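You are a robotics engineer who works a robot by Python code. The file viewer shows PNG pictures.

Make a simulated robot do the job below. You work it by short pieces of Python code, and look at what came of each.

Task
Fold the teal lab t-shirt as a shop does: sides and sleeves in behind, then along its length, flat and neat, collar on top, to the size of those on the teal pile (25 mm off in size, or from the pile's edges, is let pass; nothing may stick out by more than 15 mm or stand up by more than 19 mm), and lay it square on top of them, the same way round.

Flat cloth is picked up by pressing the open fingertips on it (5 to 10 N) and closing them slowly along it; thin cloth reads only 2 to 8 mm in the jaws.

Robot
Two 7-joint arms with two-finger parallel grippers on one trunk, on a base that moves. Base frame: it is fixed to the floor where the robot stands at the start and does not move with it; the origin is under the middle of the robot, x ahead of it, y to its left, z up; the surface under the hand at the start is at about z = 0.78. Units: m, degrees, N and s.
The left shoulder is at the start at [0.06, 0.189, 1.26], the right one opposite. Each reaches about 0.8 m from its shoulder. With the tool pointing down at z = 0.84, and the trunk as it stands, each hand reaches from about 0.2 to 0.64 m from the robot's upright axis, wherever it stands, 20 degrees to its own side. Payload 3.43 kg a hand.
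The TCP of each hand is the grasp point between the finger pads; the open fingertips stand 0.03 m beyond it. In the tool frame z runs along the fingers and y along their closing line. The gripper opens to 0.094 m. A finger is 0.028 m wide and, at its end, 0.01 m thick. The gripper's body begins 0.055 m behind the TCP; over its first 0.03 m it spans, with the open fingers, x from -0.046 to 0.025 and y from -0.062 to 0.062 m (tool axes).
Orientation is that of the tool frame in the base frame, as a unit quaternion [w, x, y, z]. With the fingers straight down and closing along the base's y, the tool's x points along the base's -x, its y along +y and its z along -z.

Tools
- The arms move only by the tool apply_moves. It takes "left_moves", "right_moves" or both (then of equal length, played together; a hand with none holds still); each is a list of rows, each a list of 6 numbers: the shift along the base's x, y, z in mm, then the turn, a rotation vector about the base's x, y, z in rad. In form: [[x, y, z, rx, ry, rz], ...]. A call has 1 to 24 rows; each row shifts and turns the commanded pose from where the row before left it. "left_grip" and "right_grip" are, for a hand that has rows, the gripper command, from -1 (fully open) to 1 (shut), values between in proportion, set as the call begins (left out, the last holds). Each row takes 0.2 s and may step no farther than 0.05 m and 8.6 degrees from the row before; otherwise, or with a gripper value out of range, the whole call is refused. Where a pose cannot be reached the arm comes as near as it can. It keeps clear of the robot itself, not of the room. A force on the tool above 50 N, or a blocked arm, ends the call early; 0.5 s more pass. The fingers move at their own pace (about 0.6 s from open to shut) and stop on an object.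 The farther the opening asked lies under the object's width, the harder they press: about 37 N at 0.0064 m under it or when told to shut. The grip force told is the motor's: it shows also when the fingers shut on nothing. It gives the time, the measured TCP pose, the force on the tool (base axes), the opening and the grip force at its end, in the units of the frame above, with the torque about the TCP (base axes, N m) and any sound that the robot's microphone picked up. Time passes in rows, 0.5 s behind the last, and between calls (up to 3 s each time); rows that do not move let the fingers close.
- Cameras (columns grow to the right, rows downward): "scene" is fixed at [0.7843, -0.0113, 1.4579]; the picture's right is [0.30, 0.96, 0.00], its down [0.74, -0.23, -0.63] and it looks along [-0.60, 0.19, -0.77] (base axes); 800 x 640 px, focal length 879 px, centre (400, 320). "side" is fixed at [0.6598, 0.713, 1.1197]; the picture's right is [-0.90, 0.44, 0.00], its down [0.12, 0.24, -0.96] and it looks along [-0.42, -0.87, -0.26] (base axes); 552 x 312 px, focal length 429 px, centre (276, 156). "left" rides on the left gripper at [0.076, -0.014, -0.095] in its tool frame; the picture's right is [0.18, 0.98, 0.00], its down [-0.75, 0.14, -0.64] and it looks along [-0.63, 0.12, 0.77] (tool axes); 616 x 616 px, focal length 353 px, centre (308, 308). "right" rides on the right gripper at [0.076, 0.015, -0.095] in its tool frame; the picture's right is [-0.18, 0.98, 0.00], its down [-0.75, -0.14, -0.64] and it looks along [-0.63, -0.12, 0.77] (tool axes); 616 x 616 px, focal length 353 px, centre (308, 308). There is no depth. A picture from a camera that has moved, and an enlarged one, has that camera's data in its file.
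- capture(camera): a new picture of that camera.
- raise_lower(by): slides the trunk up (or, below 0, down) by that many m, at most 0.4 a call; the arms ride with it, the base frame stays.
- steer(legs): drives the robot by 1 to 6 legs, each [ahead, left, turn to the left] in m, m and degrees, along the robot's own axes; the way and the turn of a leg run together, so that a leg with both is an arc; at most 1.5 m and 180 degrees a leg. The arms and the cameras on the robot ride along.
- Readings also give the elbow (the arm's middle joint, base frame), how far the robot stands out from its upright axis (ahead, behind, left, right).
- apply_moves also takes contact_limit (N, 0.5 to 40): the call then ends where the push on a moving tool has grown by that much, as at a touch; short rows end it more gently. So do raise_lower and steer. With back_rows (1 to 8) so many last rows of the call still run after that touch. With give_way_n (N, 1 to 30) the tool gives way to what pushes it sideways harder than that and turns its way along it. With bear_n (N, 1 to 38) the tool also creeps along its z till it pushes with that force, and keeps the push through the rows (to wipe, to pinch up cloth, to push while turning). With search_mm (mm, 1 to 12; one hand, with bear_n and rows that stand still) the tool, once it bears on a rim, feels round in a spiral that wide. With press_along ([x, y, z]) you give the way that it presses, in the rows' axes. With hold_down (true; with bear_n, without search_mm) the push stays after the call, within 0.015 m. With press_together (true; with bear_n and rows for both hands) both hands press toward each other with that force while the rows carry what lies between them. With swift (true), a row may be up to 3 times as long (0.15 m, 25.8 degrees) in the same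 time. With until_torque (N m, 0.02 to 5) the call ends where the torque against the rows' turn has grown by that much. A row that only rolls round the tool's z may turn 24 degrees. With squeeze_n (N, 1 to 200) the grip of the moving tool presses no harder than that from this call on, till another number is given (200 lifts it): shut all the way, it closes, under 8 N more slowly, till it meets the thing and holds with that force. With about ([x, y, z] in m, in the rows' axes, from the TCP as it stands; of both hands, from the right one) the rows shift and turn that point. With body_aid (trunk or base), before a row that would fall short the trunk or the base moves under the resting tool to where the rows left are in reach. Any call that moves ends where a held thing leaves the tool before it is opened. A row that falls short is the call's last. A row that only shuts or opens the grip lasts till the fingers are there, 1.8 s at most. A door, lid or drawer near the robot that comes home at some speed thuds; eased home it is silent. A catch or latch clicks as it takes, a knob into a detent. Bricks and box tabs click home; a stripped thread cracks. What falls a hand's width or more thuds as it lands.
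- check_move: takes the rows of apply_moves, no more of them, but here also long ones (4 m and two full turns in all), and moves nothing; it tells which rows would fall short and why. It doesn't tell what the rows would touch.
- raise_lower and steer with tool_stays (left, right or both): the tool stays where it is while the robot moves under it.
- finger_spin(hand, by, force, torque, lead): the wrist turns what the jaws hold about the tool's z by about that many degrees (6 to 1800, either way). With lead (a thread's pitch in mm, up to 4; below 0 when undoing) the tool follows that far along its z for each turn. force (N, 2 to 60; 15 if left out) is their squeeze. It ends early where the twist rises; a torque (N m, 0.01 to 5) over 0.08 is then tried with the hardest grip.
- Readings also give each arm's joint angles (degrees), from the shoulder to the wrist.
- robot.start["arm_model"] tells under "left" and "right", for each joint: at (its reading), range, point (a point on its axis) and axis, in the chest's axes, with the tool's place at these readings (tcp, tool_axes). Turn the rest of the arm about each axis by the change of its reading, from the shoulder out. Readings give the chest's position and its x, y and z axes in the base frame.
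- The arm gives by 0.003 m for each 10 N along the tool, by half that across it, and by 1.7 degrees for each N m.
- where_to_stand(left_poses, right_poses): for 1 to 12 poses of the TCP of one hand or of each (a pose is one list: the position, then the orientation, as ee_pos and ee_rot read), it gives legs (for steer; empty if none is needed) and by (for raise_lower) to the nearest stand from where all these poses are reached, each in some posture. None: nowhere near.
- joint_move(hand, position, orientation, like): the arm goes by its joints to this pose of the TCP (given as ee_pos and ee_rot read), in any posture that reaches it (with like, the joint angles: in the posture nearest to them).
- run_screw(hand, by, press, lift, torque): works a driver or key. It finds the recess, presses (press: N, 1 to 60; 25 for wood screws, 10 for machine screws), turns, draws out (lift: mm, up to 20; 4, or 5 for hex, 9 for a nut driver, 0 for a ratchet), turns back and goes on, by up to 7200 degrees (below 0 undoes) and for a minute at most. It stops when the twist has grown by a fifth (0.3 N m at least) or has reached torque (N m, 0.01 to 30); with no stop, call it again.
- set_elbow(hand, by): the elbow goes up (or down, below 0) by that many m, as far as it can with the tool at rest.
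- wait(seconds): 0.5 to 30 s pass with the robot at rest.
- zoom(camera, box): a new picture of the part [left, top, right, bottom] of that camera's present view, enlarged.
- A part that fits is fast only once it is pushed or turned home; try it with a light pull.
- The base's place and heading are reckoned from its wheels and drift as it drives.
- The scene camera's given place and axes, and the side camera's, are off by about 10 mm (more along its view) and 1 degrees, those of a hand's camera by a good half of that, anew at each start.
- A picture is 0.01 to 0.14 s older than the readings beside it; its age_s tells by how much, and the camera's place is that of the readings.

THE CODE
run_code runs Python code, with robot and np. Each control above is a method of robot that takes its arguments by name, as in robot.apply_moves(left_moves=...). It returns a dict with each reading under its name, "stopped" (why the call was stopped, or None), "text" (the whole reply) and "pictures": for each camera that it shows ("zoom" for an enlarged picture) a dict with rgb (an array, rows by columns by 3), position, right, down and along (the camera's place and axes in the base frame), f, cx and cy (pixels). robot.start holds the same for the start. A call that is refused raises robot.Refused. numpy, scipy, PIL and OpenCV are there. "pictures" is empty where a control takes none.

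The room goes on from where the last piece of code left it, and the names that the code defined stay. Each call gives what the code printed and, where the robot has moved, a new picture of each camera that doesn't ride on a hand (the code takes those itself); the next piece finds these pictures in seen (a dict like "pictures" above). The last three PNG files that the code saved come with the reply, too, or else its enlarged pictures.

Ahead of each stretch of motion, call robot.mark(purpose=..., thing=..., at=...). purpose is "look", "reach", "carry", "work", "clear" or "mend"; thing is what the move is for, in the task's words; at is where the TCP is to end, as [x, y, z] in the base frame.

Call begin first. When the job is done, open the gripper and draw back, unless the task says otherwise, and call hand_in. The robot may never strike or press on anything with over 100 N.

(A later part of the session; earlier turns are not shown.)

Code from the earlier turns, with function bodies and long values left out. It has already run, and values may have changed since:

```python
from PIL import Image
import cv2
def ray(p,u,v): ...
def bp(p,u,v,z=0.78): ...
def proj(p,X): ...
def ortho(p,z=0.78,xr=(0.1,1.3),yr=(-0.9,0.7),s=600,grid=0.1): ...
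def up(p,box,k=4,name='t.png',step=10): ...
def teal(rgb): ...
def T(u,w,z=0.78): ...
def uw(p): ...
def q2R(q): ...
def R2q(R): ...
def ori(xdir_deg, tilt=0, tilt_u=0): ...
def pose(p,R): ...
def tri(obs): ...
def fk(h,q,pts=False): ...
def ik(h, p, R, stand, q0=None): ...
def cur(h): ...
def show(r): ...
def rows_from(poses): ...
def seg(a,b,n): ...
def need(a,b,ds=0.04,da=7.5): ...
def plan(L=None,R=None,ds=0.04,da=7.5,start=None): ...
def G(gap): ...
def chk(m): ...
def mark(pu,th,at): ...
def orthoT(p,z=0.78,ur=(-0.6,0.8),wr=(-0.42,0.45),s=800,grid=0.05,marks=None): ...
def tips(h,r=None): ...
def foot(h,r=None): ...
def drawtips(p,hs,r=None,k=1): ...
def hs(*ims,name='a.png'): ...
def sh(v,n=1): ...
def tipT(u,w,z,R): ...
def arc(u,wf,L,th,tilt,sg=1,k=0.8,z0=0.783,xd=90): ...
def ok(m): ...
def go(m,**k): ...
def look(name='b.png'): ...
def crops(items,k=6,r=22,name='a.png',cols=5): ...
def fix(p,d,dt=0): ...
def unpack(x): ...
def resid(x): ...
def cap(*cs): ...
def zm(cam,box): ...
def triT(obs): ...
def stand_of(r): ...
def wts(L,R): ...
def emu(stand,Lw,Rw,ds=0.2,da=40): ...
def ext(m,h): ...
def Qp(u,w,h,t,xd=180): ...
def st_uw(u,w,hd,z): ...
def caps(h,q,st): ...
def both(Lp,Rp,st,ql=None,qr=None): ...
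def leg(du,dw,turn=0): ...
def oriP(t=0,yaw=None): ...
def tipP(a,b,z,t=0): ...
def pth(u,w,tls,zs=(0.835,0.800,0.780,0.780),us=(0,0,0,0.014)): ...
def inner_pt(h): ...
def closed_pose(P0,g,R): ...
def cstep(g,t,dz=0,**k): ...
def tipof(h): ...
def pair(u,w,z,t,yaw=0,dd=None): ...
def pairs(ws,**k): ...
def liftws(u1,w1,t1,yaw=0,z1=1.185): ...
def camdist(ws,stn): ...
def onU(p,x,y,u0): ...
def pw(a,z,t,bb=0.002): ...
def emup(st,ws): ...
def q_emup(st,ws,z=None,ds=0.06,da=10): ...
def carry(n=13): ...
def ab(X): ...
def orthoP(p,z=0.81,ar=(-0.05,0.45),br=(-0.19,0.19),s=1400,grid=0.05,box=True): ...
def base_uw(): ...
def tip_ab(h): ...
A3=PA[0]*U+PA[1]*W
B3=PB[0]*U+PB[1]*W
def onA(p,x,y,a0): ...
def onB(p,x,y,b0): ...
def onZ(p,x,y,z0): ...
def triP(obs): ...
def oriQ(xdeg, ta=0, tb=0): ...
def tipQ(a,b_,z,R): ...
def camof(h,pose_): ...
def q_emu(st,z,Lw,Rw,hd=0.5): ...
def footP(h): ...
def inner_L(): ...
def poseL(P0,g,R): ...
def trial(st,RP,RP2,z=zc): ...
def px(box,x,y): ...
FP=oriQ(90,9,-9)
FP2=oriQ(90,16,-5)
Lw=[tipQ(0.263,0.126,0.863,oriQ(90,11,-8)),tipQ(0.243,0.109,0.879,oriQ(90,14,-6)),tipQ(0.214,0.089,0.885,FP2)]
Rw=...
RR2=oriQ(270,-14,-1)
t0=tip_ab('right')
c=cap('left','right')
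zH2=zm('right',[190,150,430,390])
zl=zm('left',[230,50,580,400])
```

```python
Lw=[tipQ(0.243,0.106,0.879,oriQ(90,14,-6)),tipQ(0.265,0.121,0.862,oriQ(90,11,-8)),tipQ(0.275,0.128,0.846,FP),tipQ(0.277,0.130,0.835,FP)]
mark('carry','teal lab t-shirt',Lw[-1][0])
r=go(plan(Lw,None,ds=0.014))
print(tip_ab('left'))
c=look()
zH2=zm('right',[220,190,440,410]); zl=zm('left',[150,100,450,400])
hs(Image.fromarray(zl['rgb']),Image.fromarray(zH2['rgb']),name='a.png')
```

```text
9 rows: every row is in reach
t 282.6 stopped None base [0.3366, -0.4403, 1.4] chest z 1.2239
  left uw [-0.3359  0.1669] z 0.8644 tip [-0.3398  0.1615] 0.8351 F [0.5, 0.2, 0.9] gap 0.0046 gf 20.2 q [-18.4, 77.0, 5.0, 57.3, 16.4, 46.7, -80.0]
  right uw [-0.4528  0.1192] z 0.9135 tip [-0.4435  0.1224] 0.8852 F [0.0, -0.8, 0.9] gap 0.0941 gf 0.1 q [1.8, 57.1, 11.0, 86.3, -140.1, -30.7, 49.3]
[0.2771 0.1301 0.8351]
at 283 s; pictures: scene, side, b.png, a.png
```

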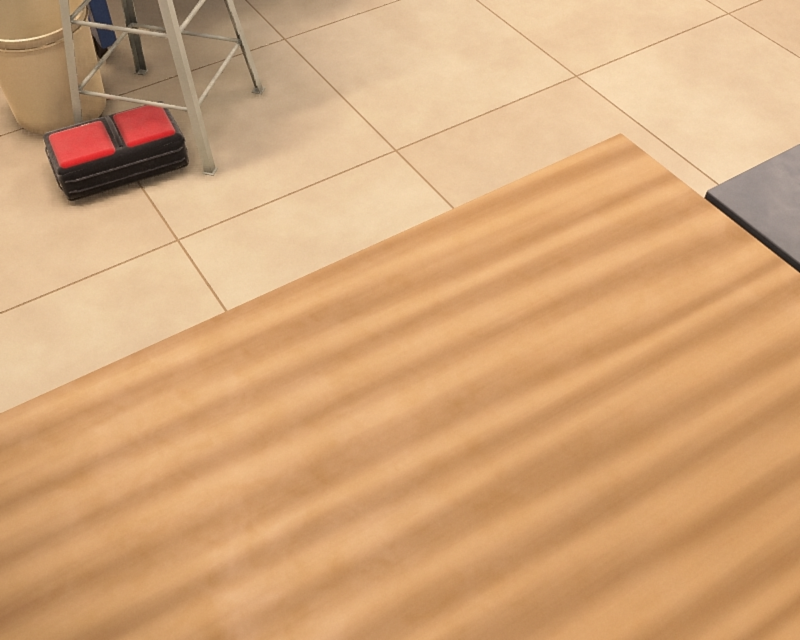

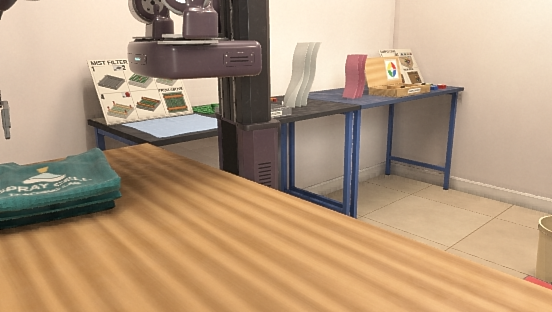

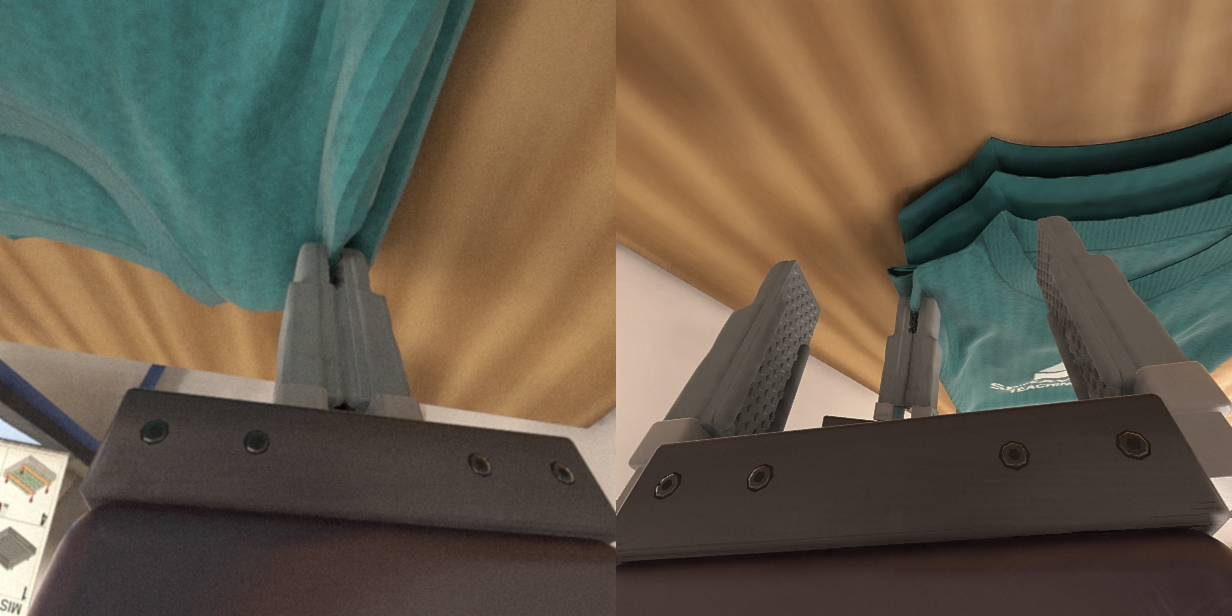

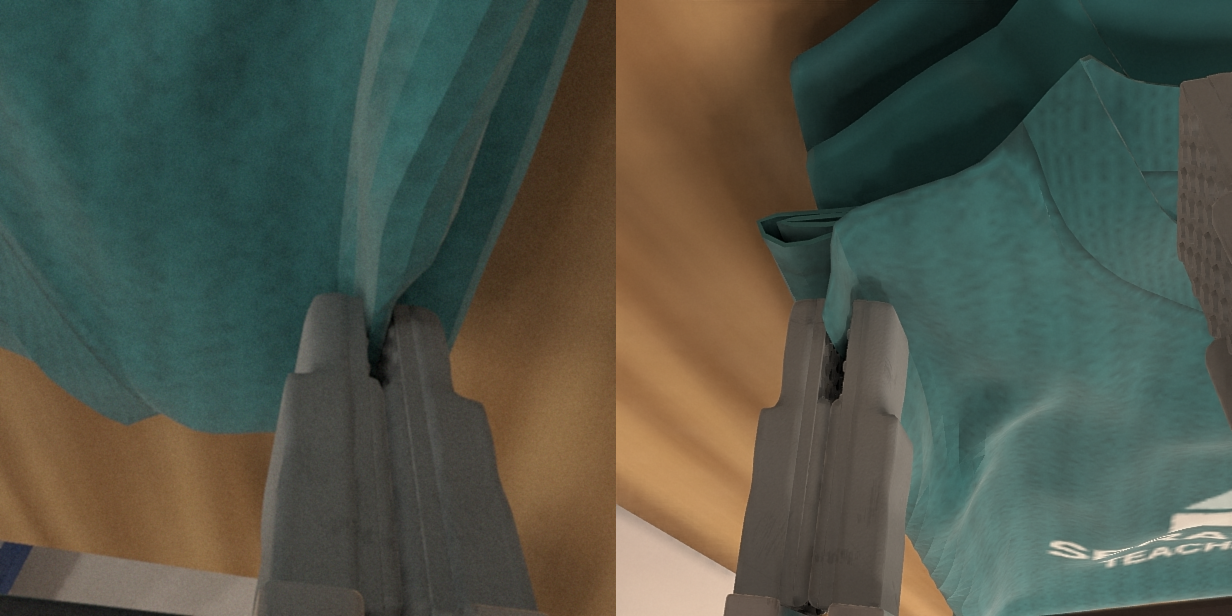

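```python
t0=tip_ab('left')
Lend=tipQ(0.10,0.03,1.03,oriQ(90,-10,0)); Rend=tipQ(0.375,-0.01,0.97,oriQ(270,-9,3))
mark('clear','teal lab t-shirt',Lend[0])
r=go(plan([tipQ(t0[0],t0[1]+0.004,0.839,FP),tipQ(t0[0]-0.003,t0[1]+0.005,0.868,FP)],None,ds=0.014),left_grip=G(0.022),squeeze_n=200)
r=go(plan([tipQ(0.21,0.10,0.94,oriQ(90,2,-5)),Lend],[tipQ(0.382,0.06,0.925,oriQ(270,-15,3)),Rend],ds=0.04),left_grip=-1)
c=look(); E6=dict(c)
hs(orthoP(c['left'],z=0.836,ar=(-0.05,0.40),br=(-0.19,0.19),s=1400,grid=0.025),orthoP(c['right'],z=0.836,ar=(-0.05,0.40),br=(-0.19,0.19),s=1400,grid=0.025),name='a.png')
zS2=zm('side',[0,130,140,240]); Image.fromarray(zS2['rgb']).resize((1104,624),Image.BICUBIC).save('c.png')
for h in ('left','right'): print(ab(np.array(c[h]['position'])),c[h]['position'][2])
```

```text
4 rows: every row is in reach
t 284.1 stopped None base [0.3366, -0.4403, 1.4] chest z 1.2239
  left uw [-0.3344  0.1724] z 0.8972 tip [-0.3382  0.1669] 0.868 F [0.4, 0.1, -0.1] gap 0.0224 gf 0.1 q [-18.0, 72.6, 4.7, 59.7, 15.8, 49.0, -79.6]
  right uw [-0.4528  0.1192] z 0.9134 tip [-0.4435  0.1224] 0.8851 F [0.2, -1.0, 1.2] gap 0.0941 gf 0.0 q [1.8, 57.1, 11.0, 86.3, -140.1, -30.8, 49.3]
7 rows: every row is in reach
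t 286.6 stopped None base [0.3366, -0.4403, 1.4] chest z 1.2239
  left uw [-0.1526  0.0924] z 1.0598 tip [-0.1473  0.0933] 1.0303 F [0.0, 0.0, -0.1] gap 0.0941 gf 0.0 q [-12.4, 22.5, 16.0, 109.7, -16.8, 36.2, -59.9]
  right uw [-0.4144  0.0037] z 1.0 tip [-0.41    0.0062] 0.9704 F [0.5, -0.6, 1.1] gap 0.0941 gf 0.1 q [-5.1, 28.5, 15.6, 120.0, -143.3, -15.4, 55.8]
[0.0379 0.0054] 1.1708935258783852
[ 0.4724 -0.0324] 1.076966535261203
at 287 s; pictures: scene, side, b.png, a.png, c.png
```

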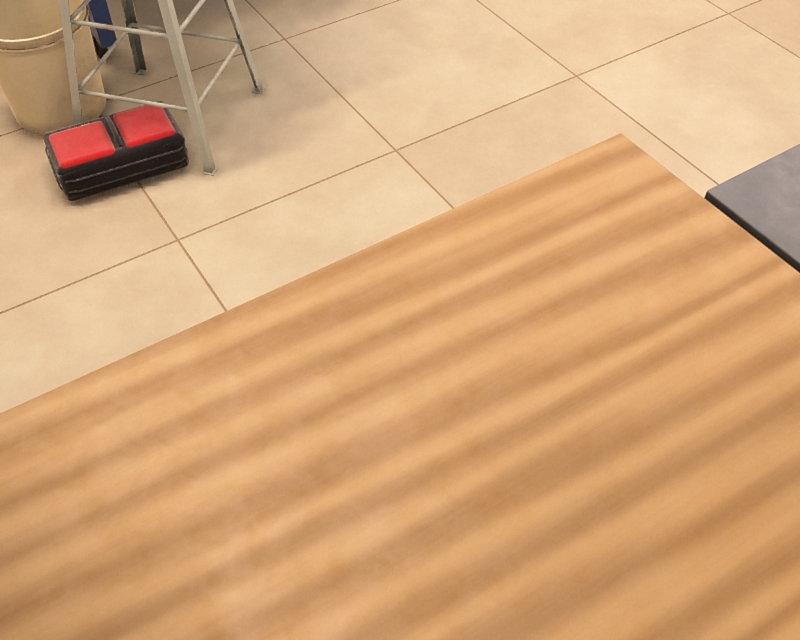

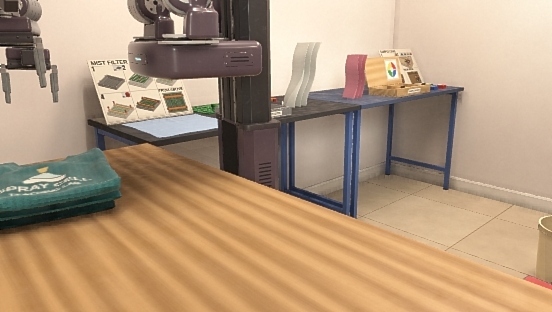

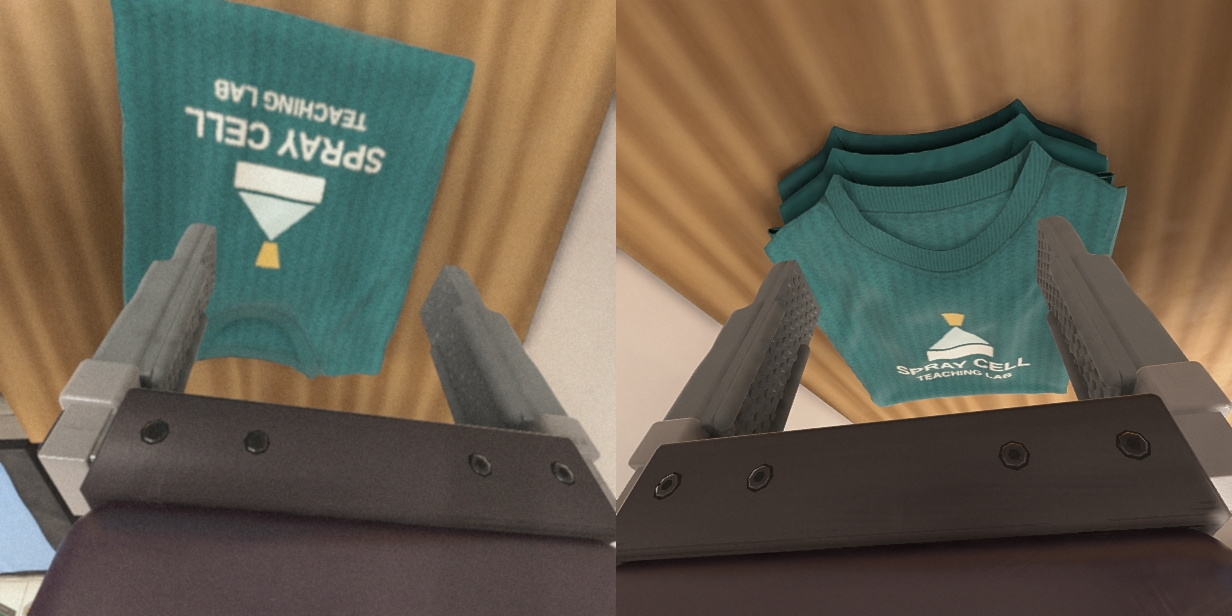

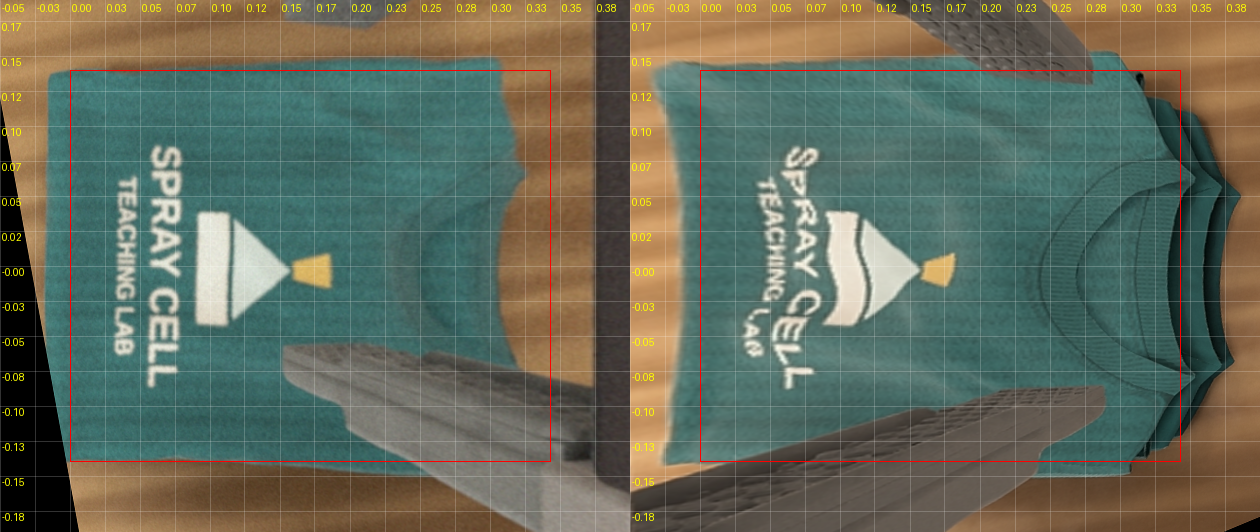

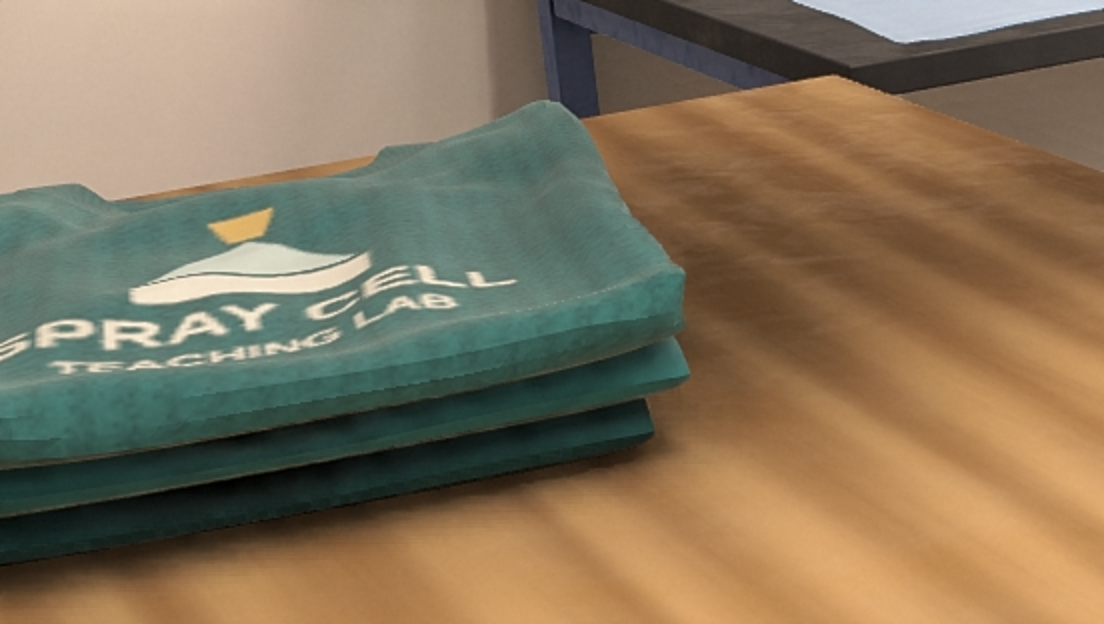

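```python
zG6=zm('right',[135,140,275,280]); zH6=zm('right',[400,110,530,240]); zL6=zm('left',[250,250,410,410])
hs(Image.fromarray(zG6['rgb']),Image.fromarray(zH6['rgb']),name='b.png')
zS6=zm('side',[0,145,70,190]); hs(Image.fromarray(zL6['rgb']),Image.fromarray(zS6['rgb']).resize((1104,624),Image.BICUBIC),name='a.png')
# height map by plane sweep between the two hand cameras
from scipy.ndimage import gaussian_filter as gf_
zLa=zm('left',[100,0,490,390]); zRa=zm('right',[140,90,520,420])
def og(p,z,s=1000):
    I=np.asarray(orthoP(p,z=z,ar=(-0.03,0.37),br=(-0.16,0.16),s=s,grid=10,box=False)).astype('f4').mean(2)
    return I-gf_(I,4)
zs=np.arange(0.80,0.875,0.001); sc=[]
for z in zs:
    A=og(zLa,z); B=og(zRa,z); w=7
    sc.append(gf_(A*B,w)/np.sqrt(gf_(A*A,w)*gf_(B*B,w)+1e-3))
sc=np.array(sc); hz=zs[sc.argmax(0)]; q=sc.max(0)
print('good',(q>0.45).mean(), 'median',np.median(hz[q>0.45]), np.percentile(hz[q>0.45],[5,25,75,95,99]))
col=cv2.applyColorMap(np.uint8(np.clip((hz-0.815)/0.045,0,1)*255),cv2.COLORMAP_JET)[...,::-1].copy(); col[q<0.4]=0
Image.fromarray(col).resize((800,640),Image.NEAREST).save('c.png')
```

```text
good 0.3999765625 median 0.8350000000000001 [0.814 0.831 0.839 0.861 0.874]
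at 287 s; pictures: b.png, a.png, c.png
```

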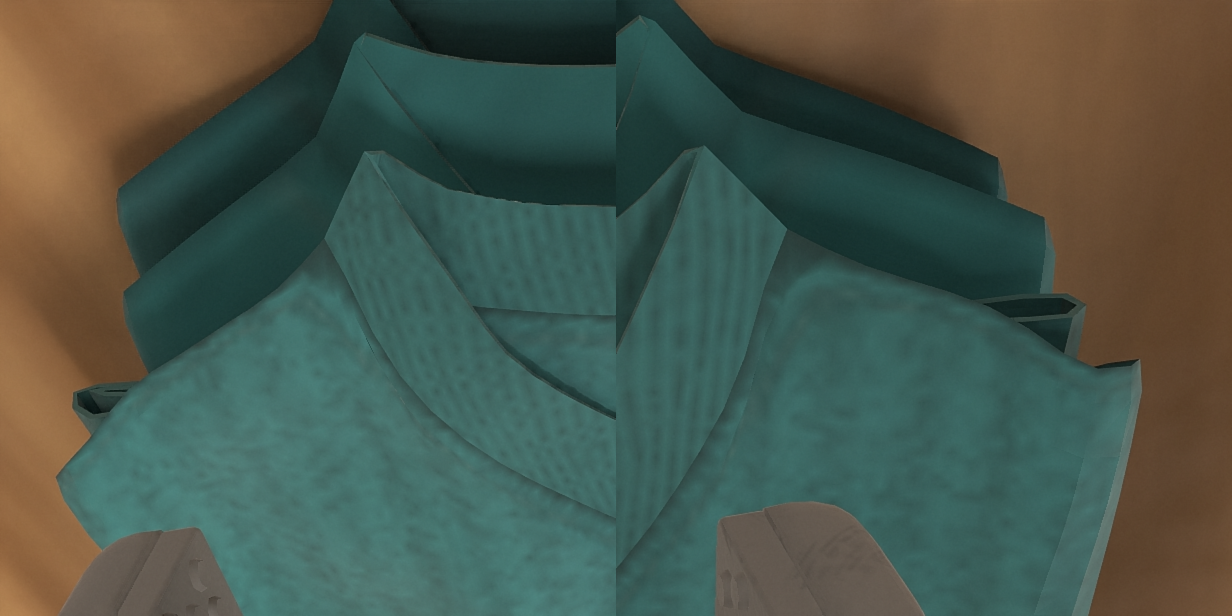

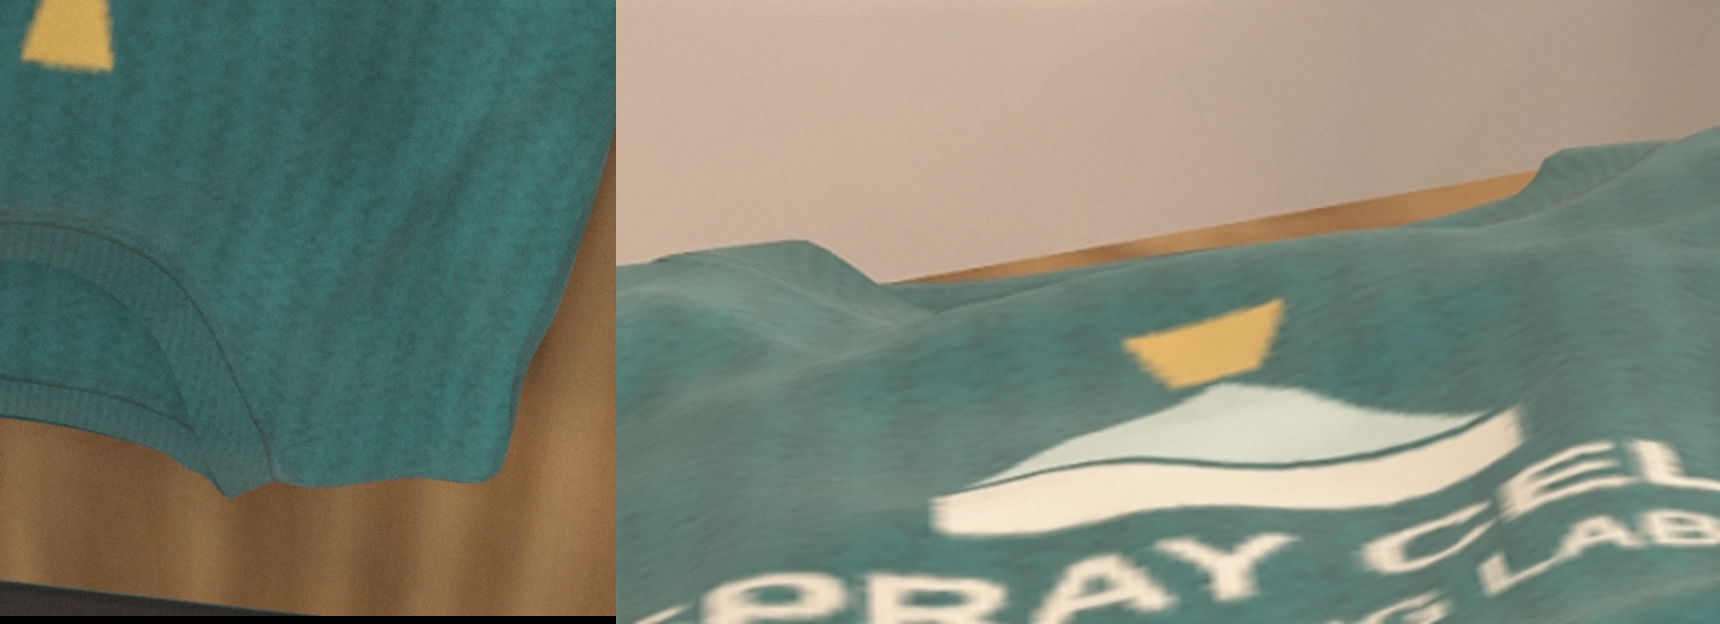

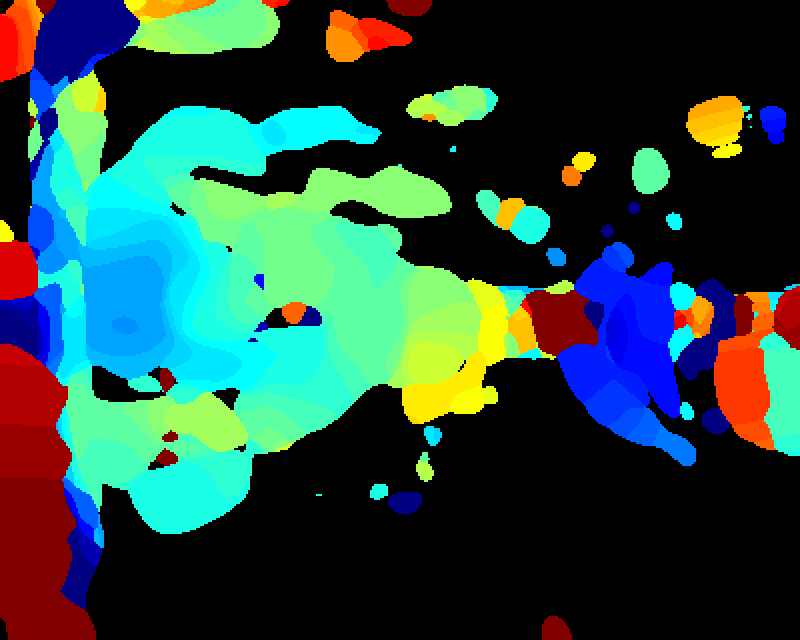

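```python
from PIL import Image
r1 = robot.capture(camera="scene")
r2 = robot.capture(camera="side")
ps = r1["pictures"]["scene"]; pd = r2["pictures"]["side"]
Image.fromarray(ps["rgb"]).save("final_scene.png")
Image.fromarray(pd["rgb"]).resize((1104,624)).save("final_side.png")
try:
    print(triP([(zG6,57,478),(zL6,500,474)]))
except Exception as e:
    print("err", e)
print(r1["text"][:1500])
```

```text
(array([0.3003, 0.1487, 0.8399]), [0.0005, 0.0005])
taken
at 287 s; pictures: final_scene.png, final_side.png
```

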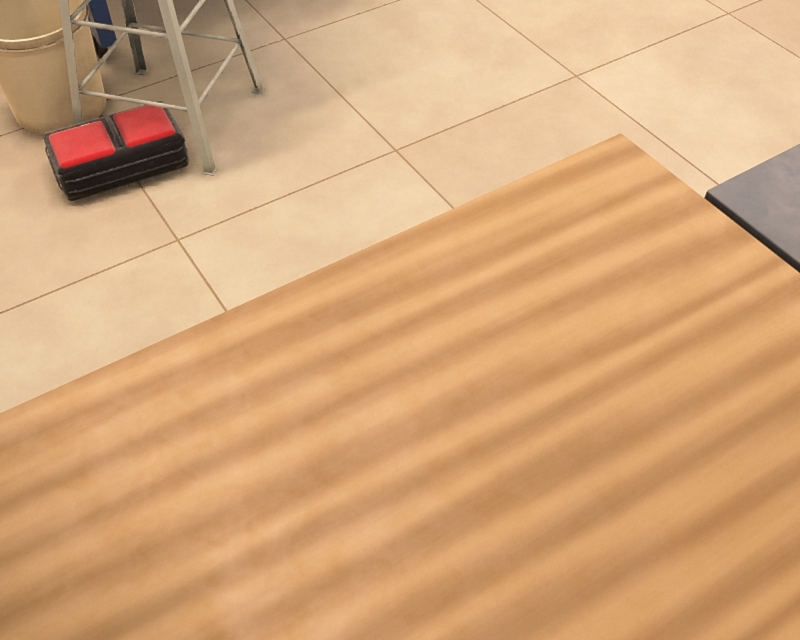

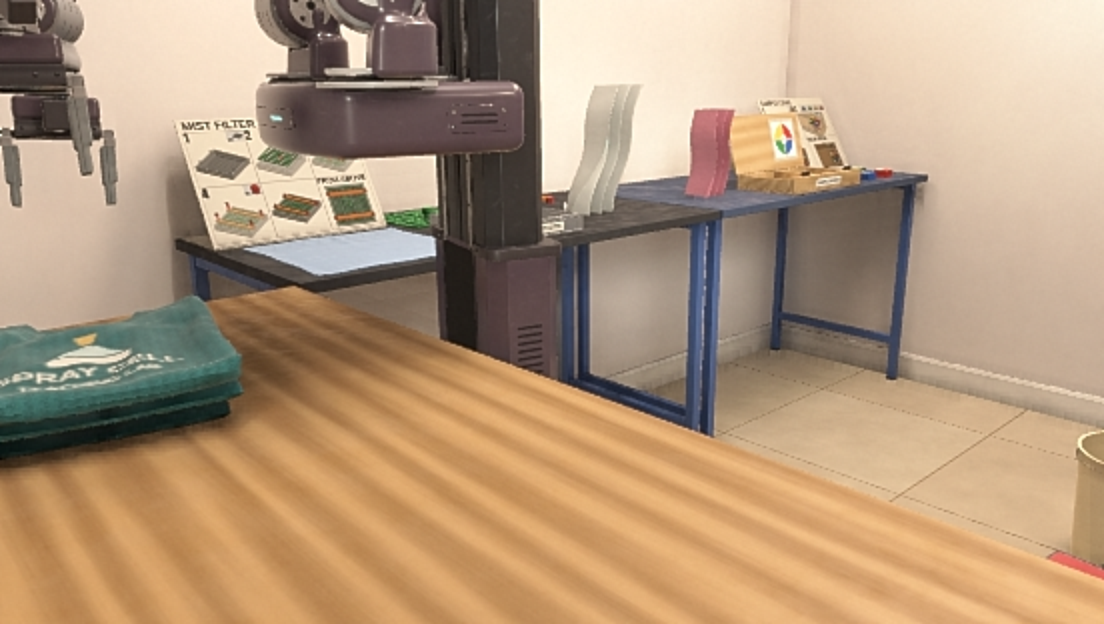

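```python
rl = robot.capture(camera="left"); rr = robot.capture(camera="right")
Image.fromarray(rl["pictures"]["left"]["rgb"]).resize((924,924)).save("final_left.png")
Image.fromarray(rr["pictures"]["right"]["rgb"]).resize((924,924)).save("final_right.png")
z = robot.zoom(camera="side", box=[0,120,150,240])
Image.fromarray(z["pictures"]["zoom"]["rgb"]).save("final_sidezoom.png")
```

```text
at 287 s; pictures: final_left.png, final_right.png, final_sidezoom.png
```

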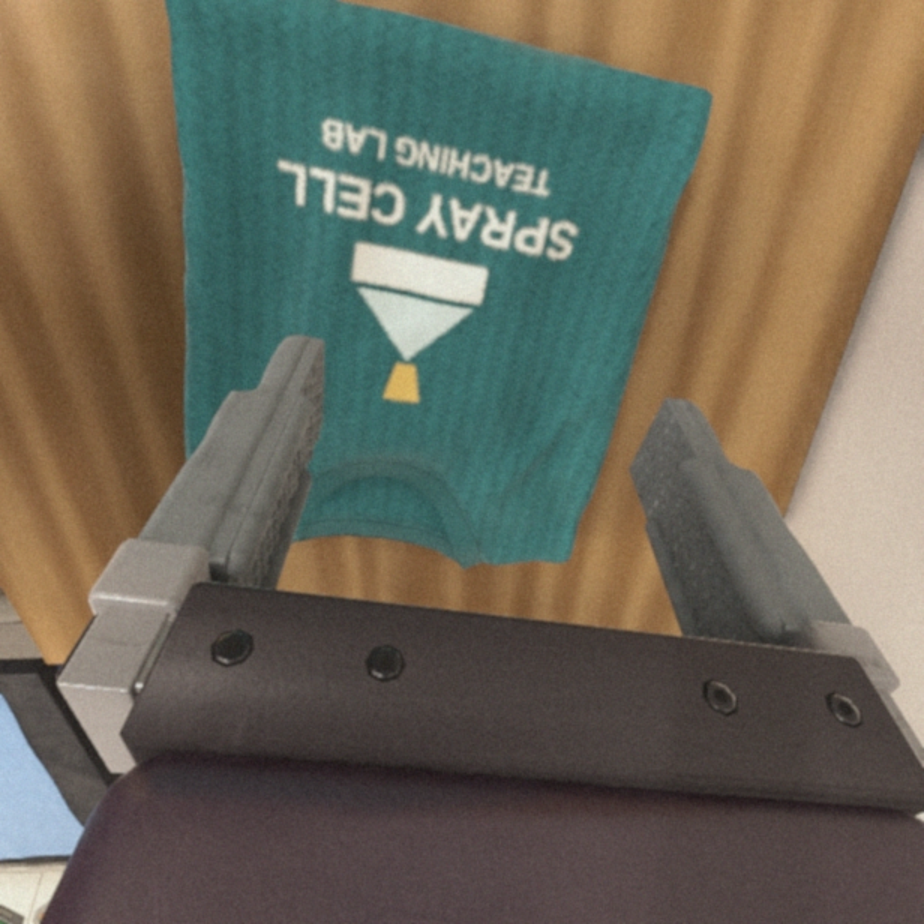

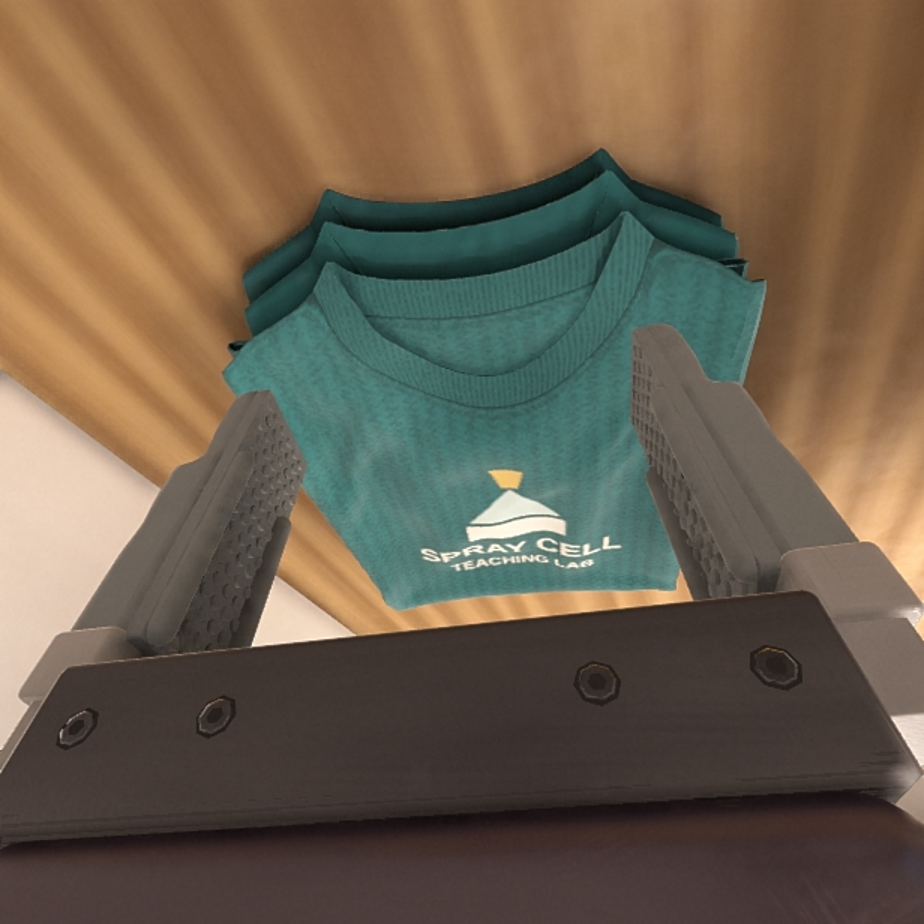

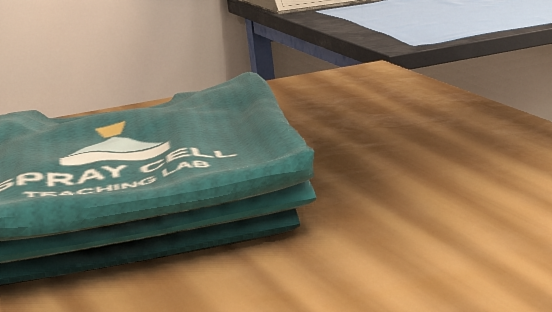

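Request:
hand_in()

```text
Handed in.
```

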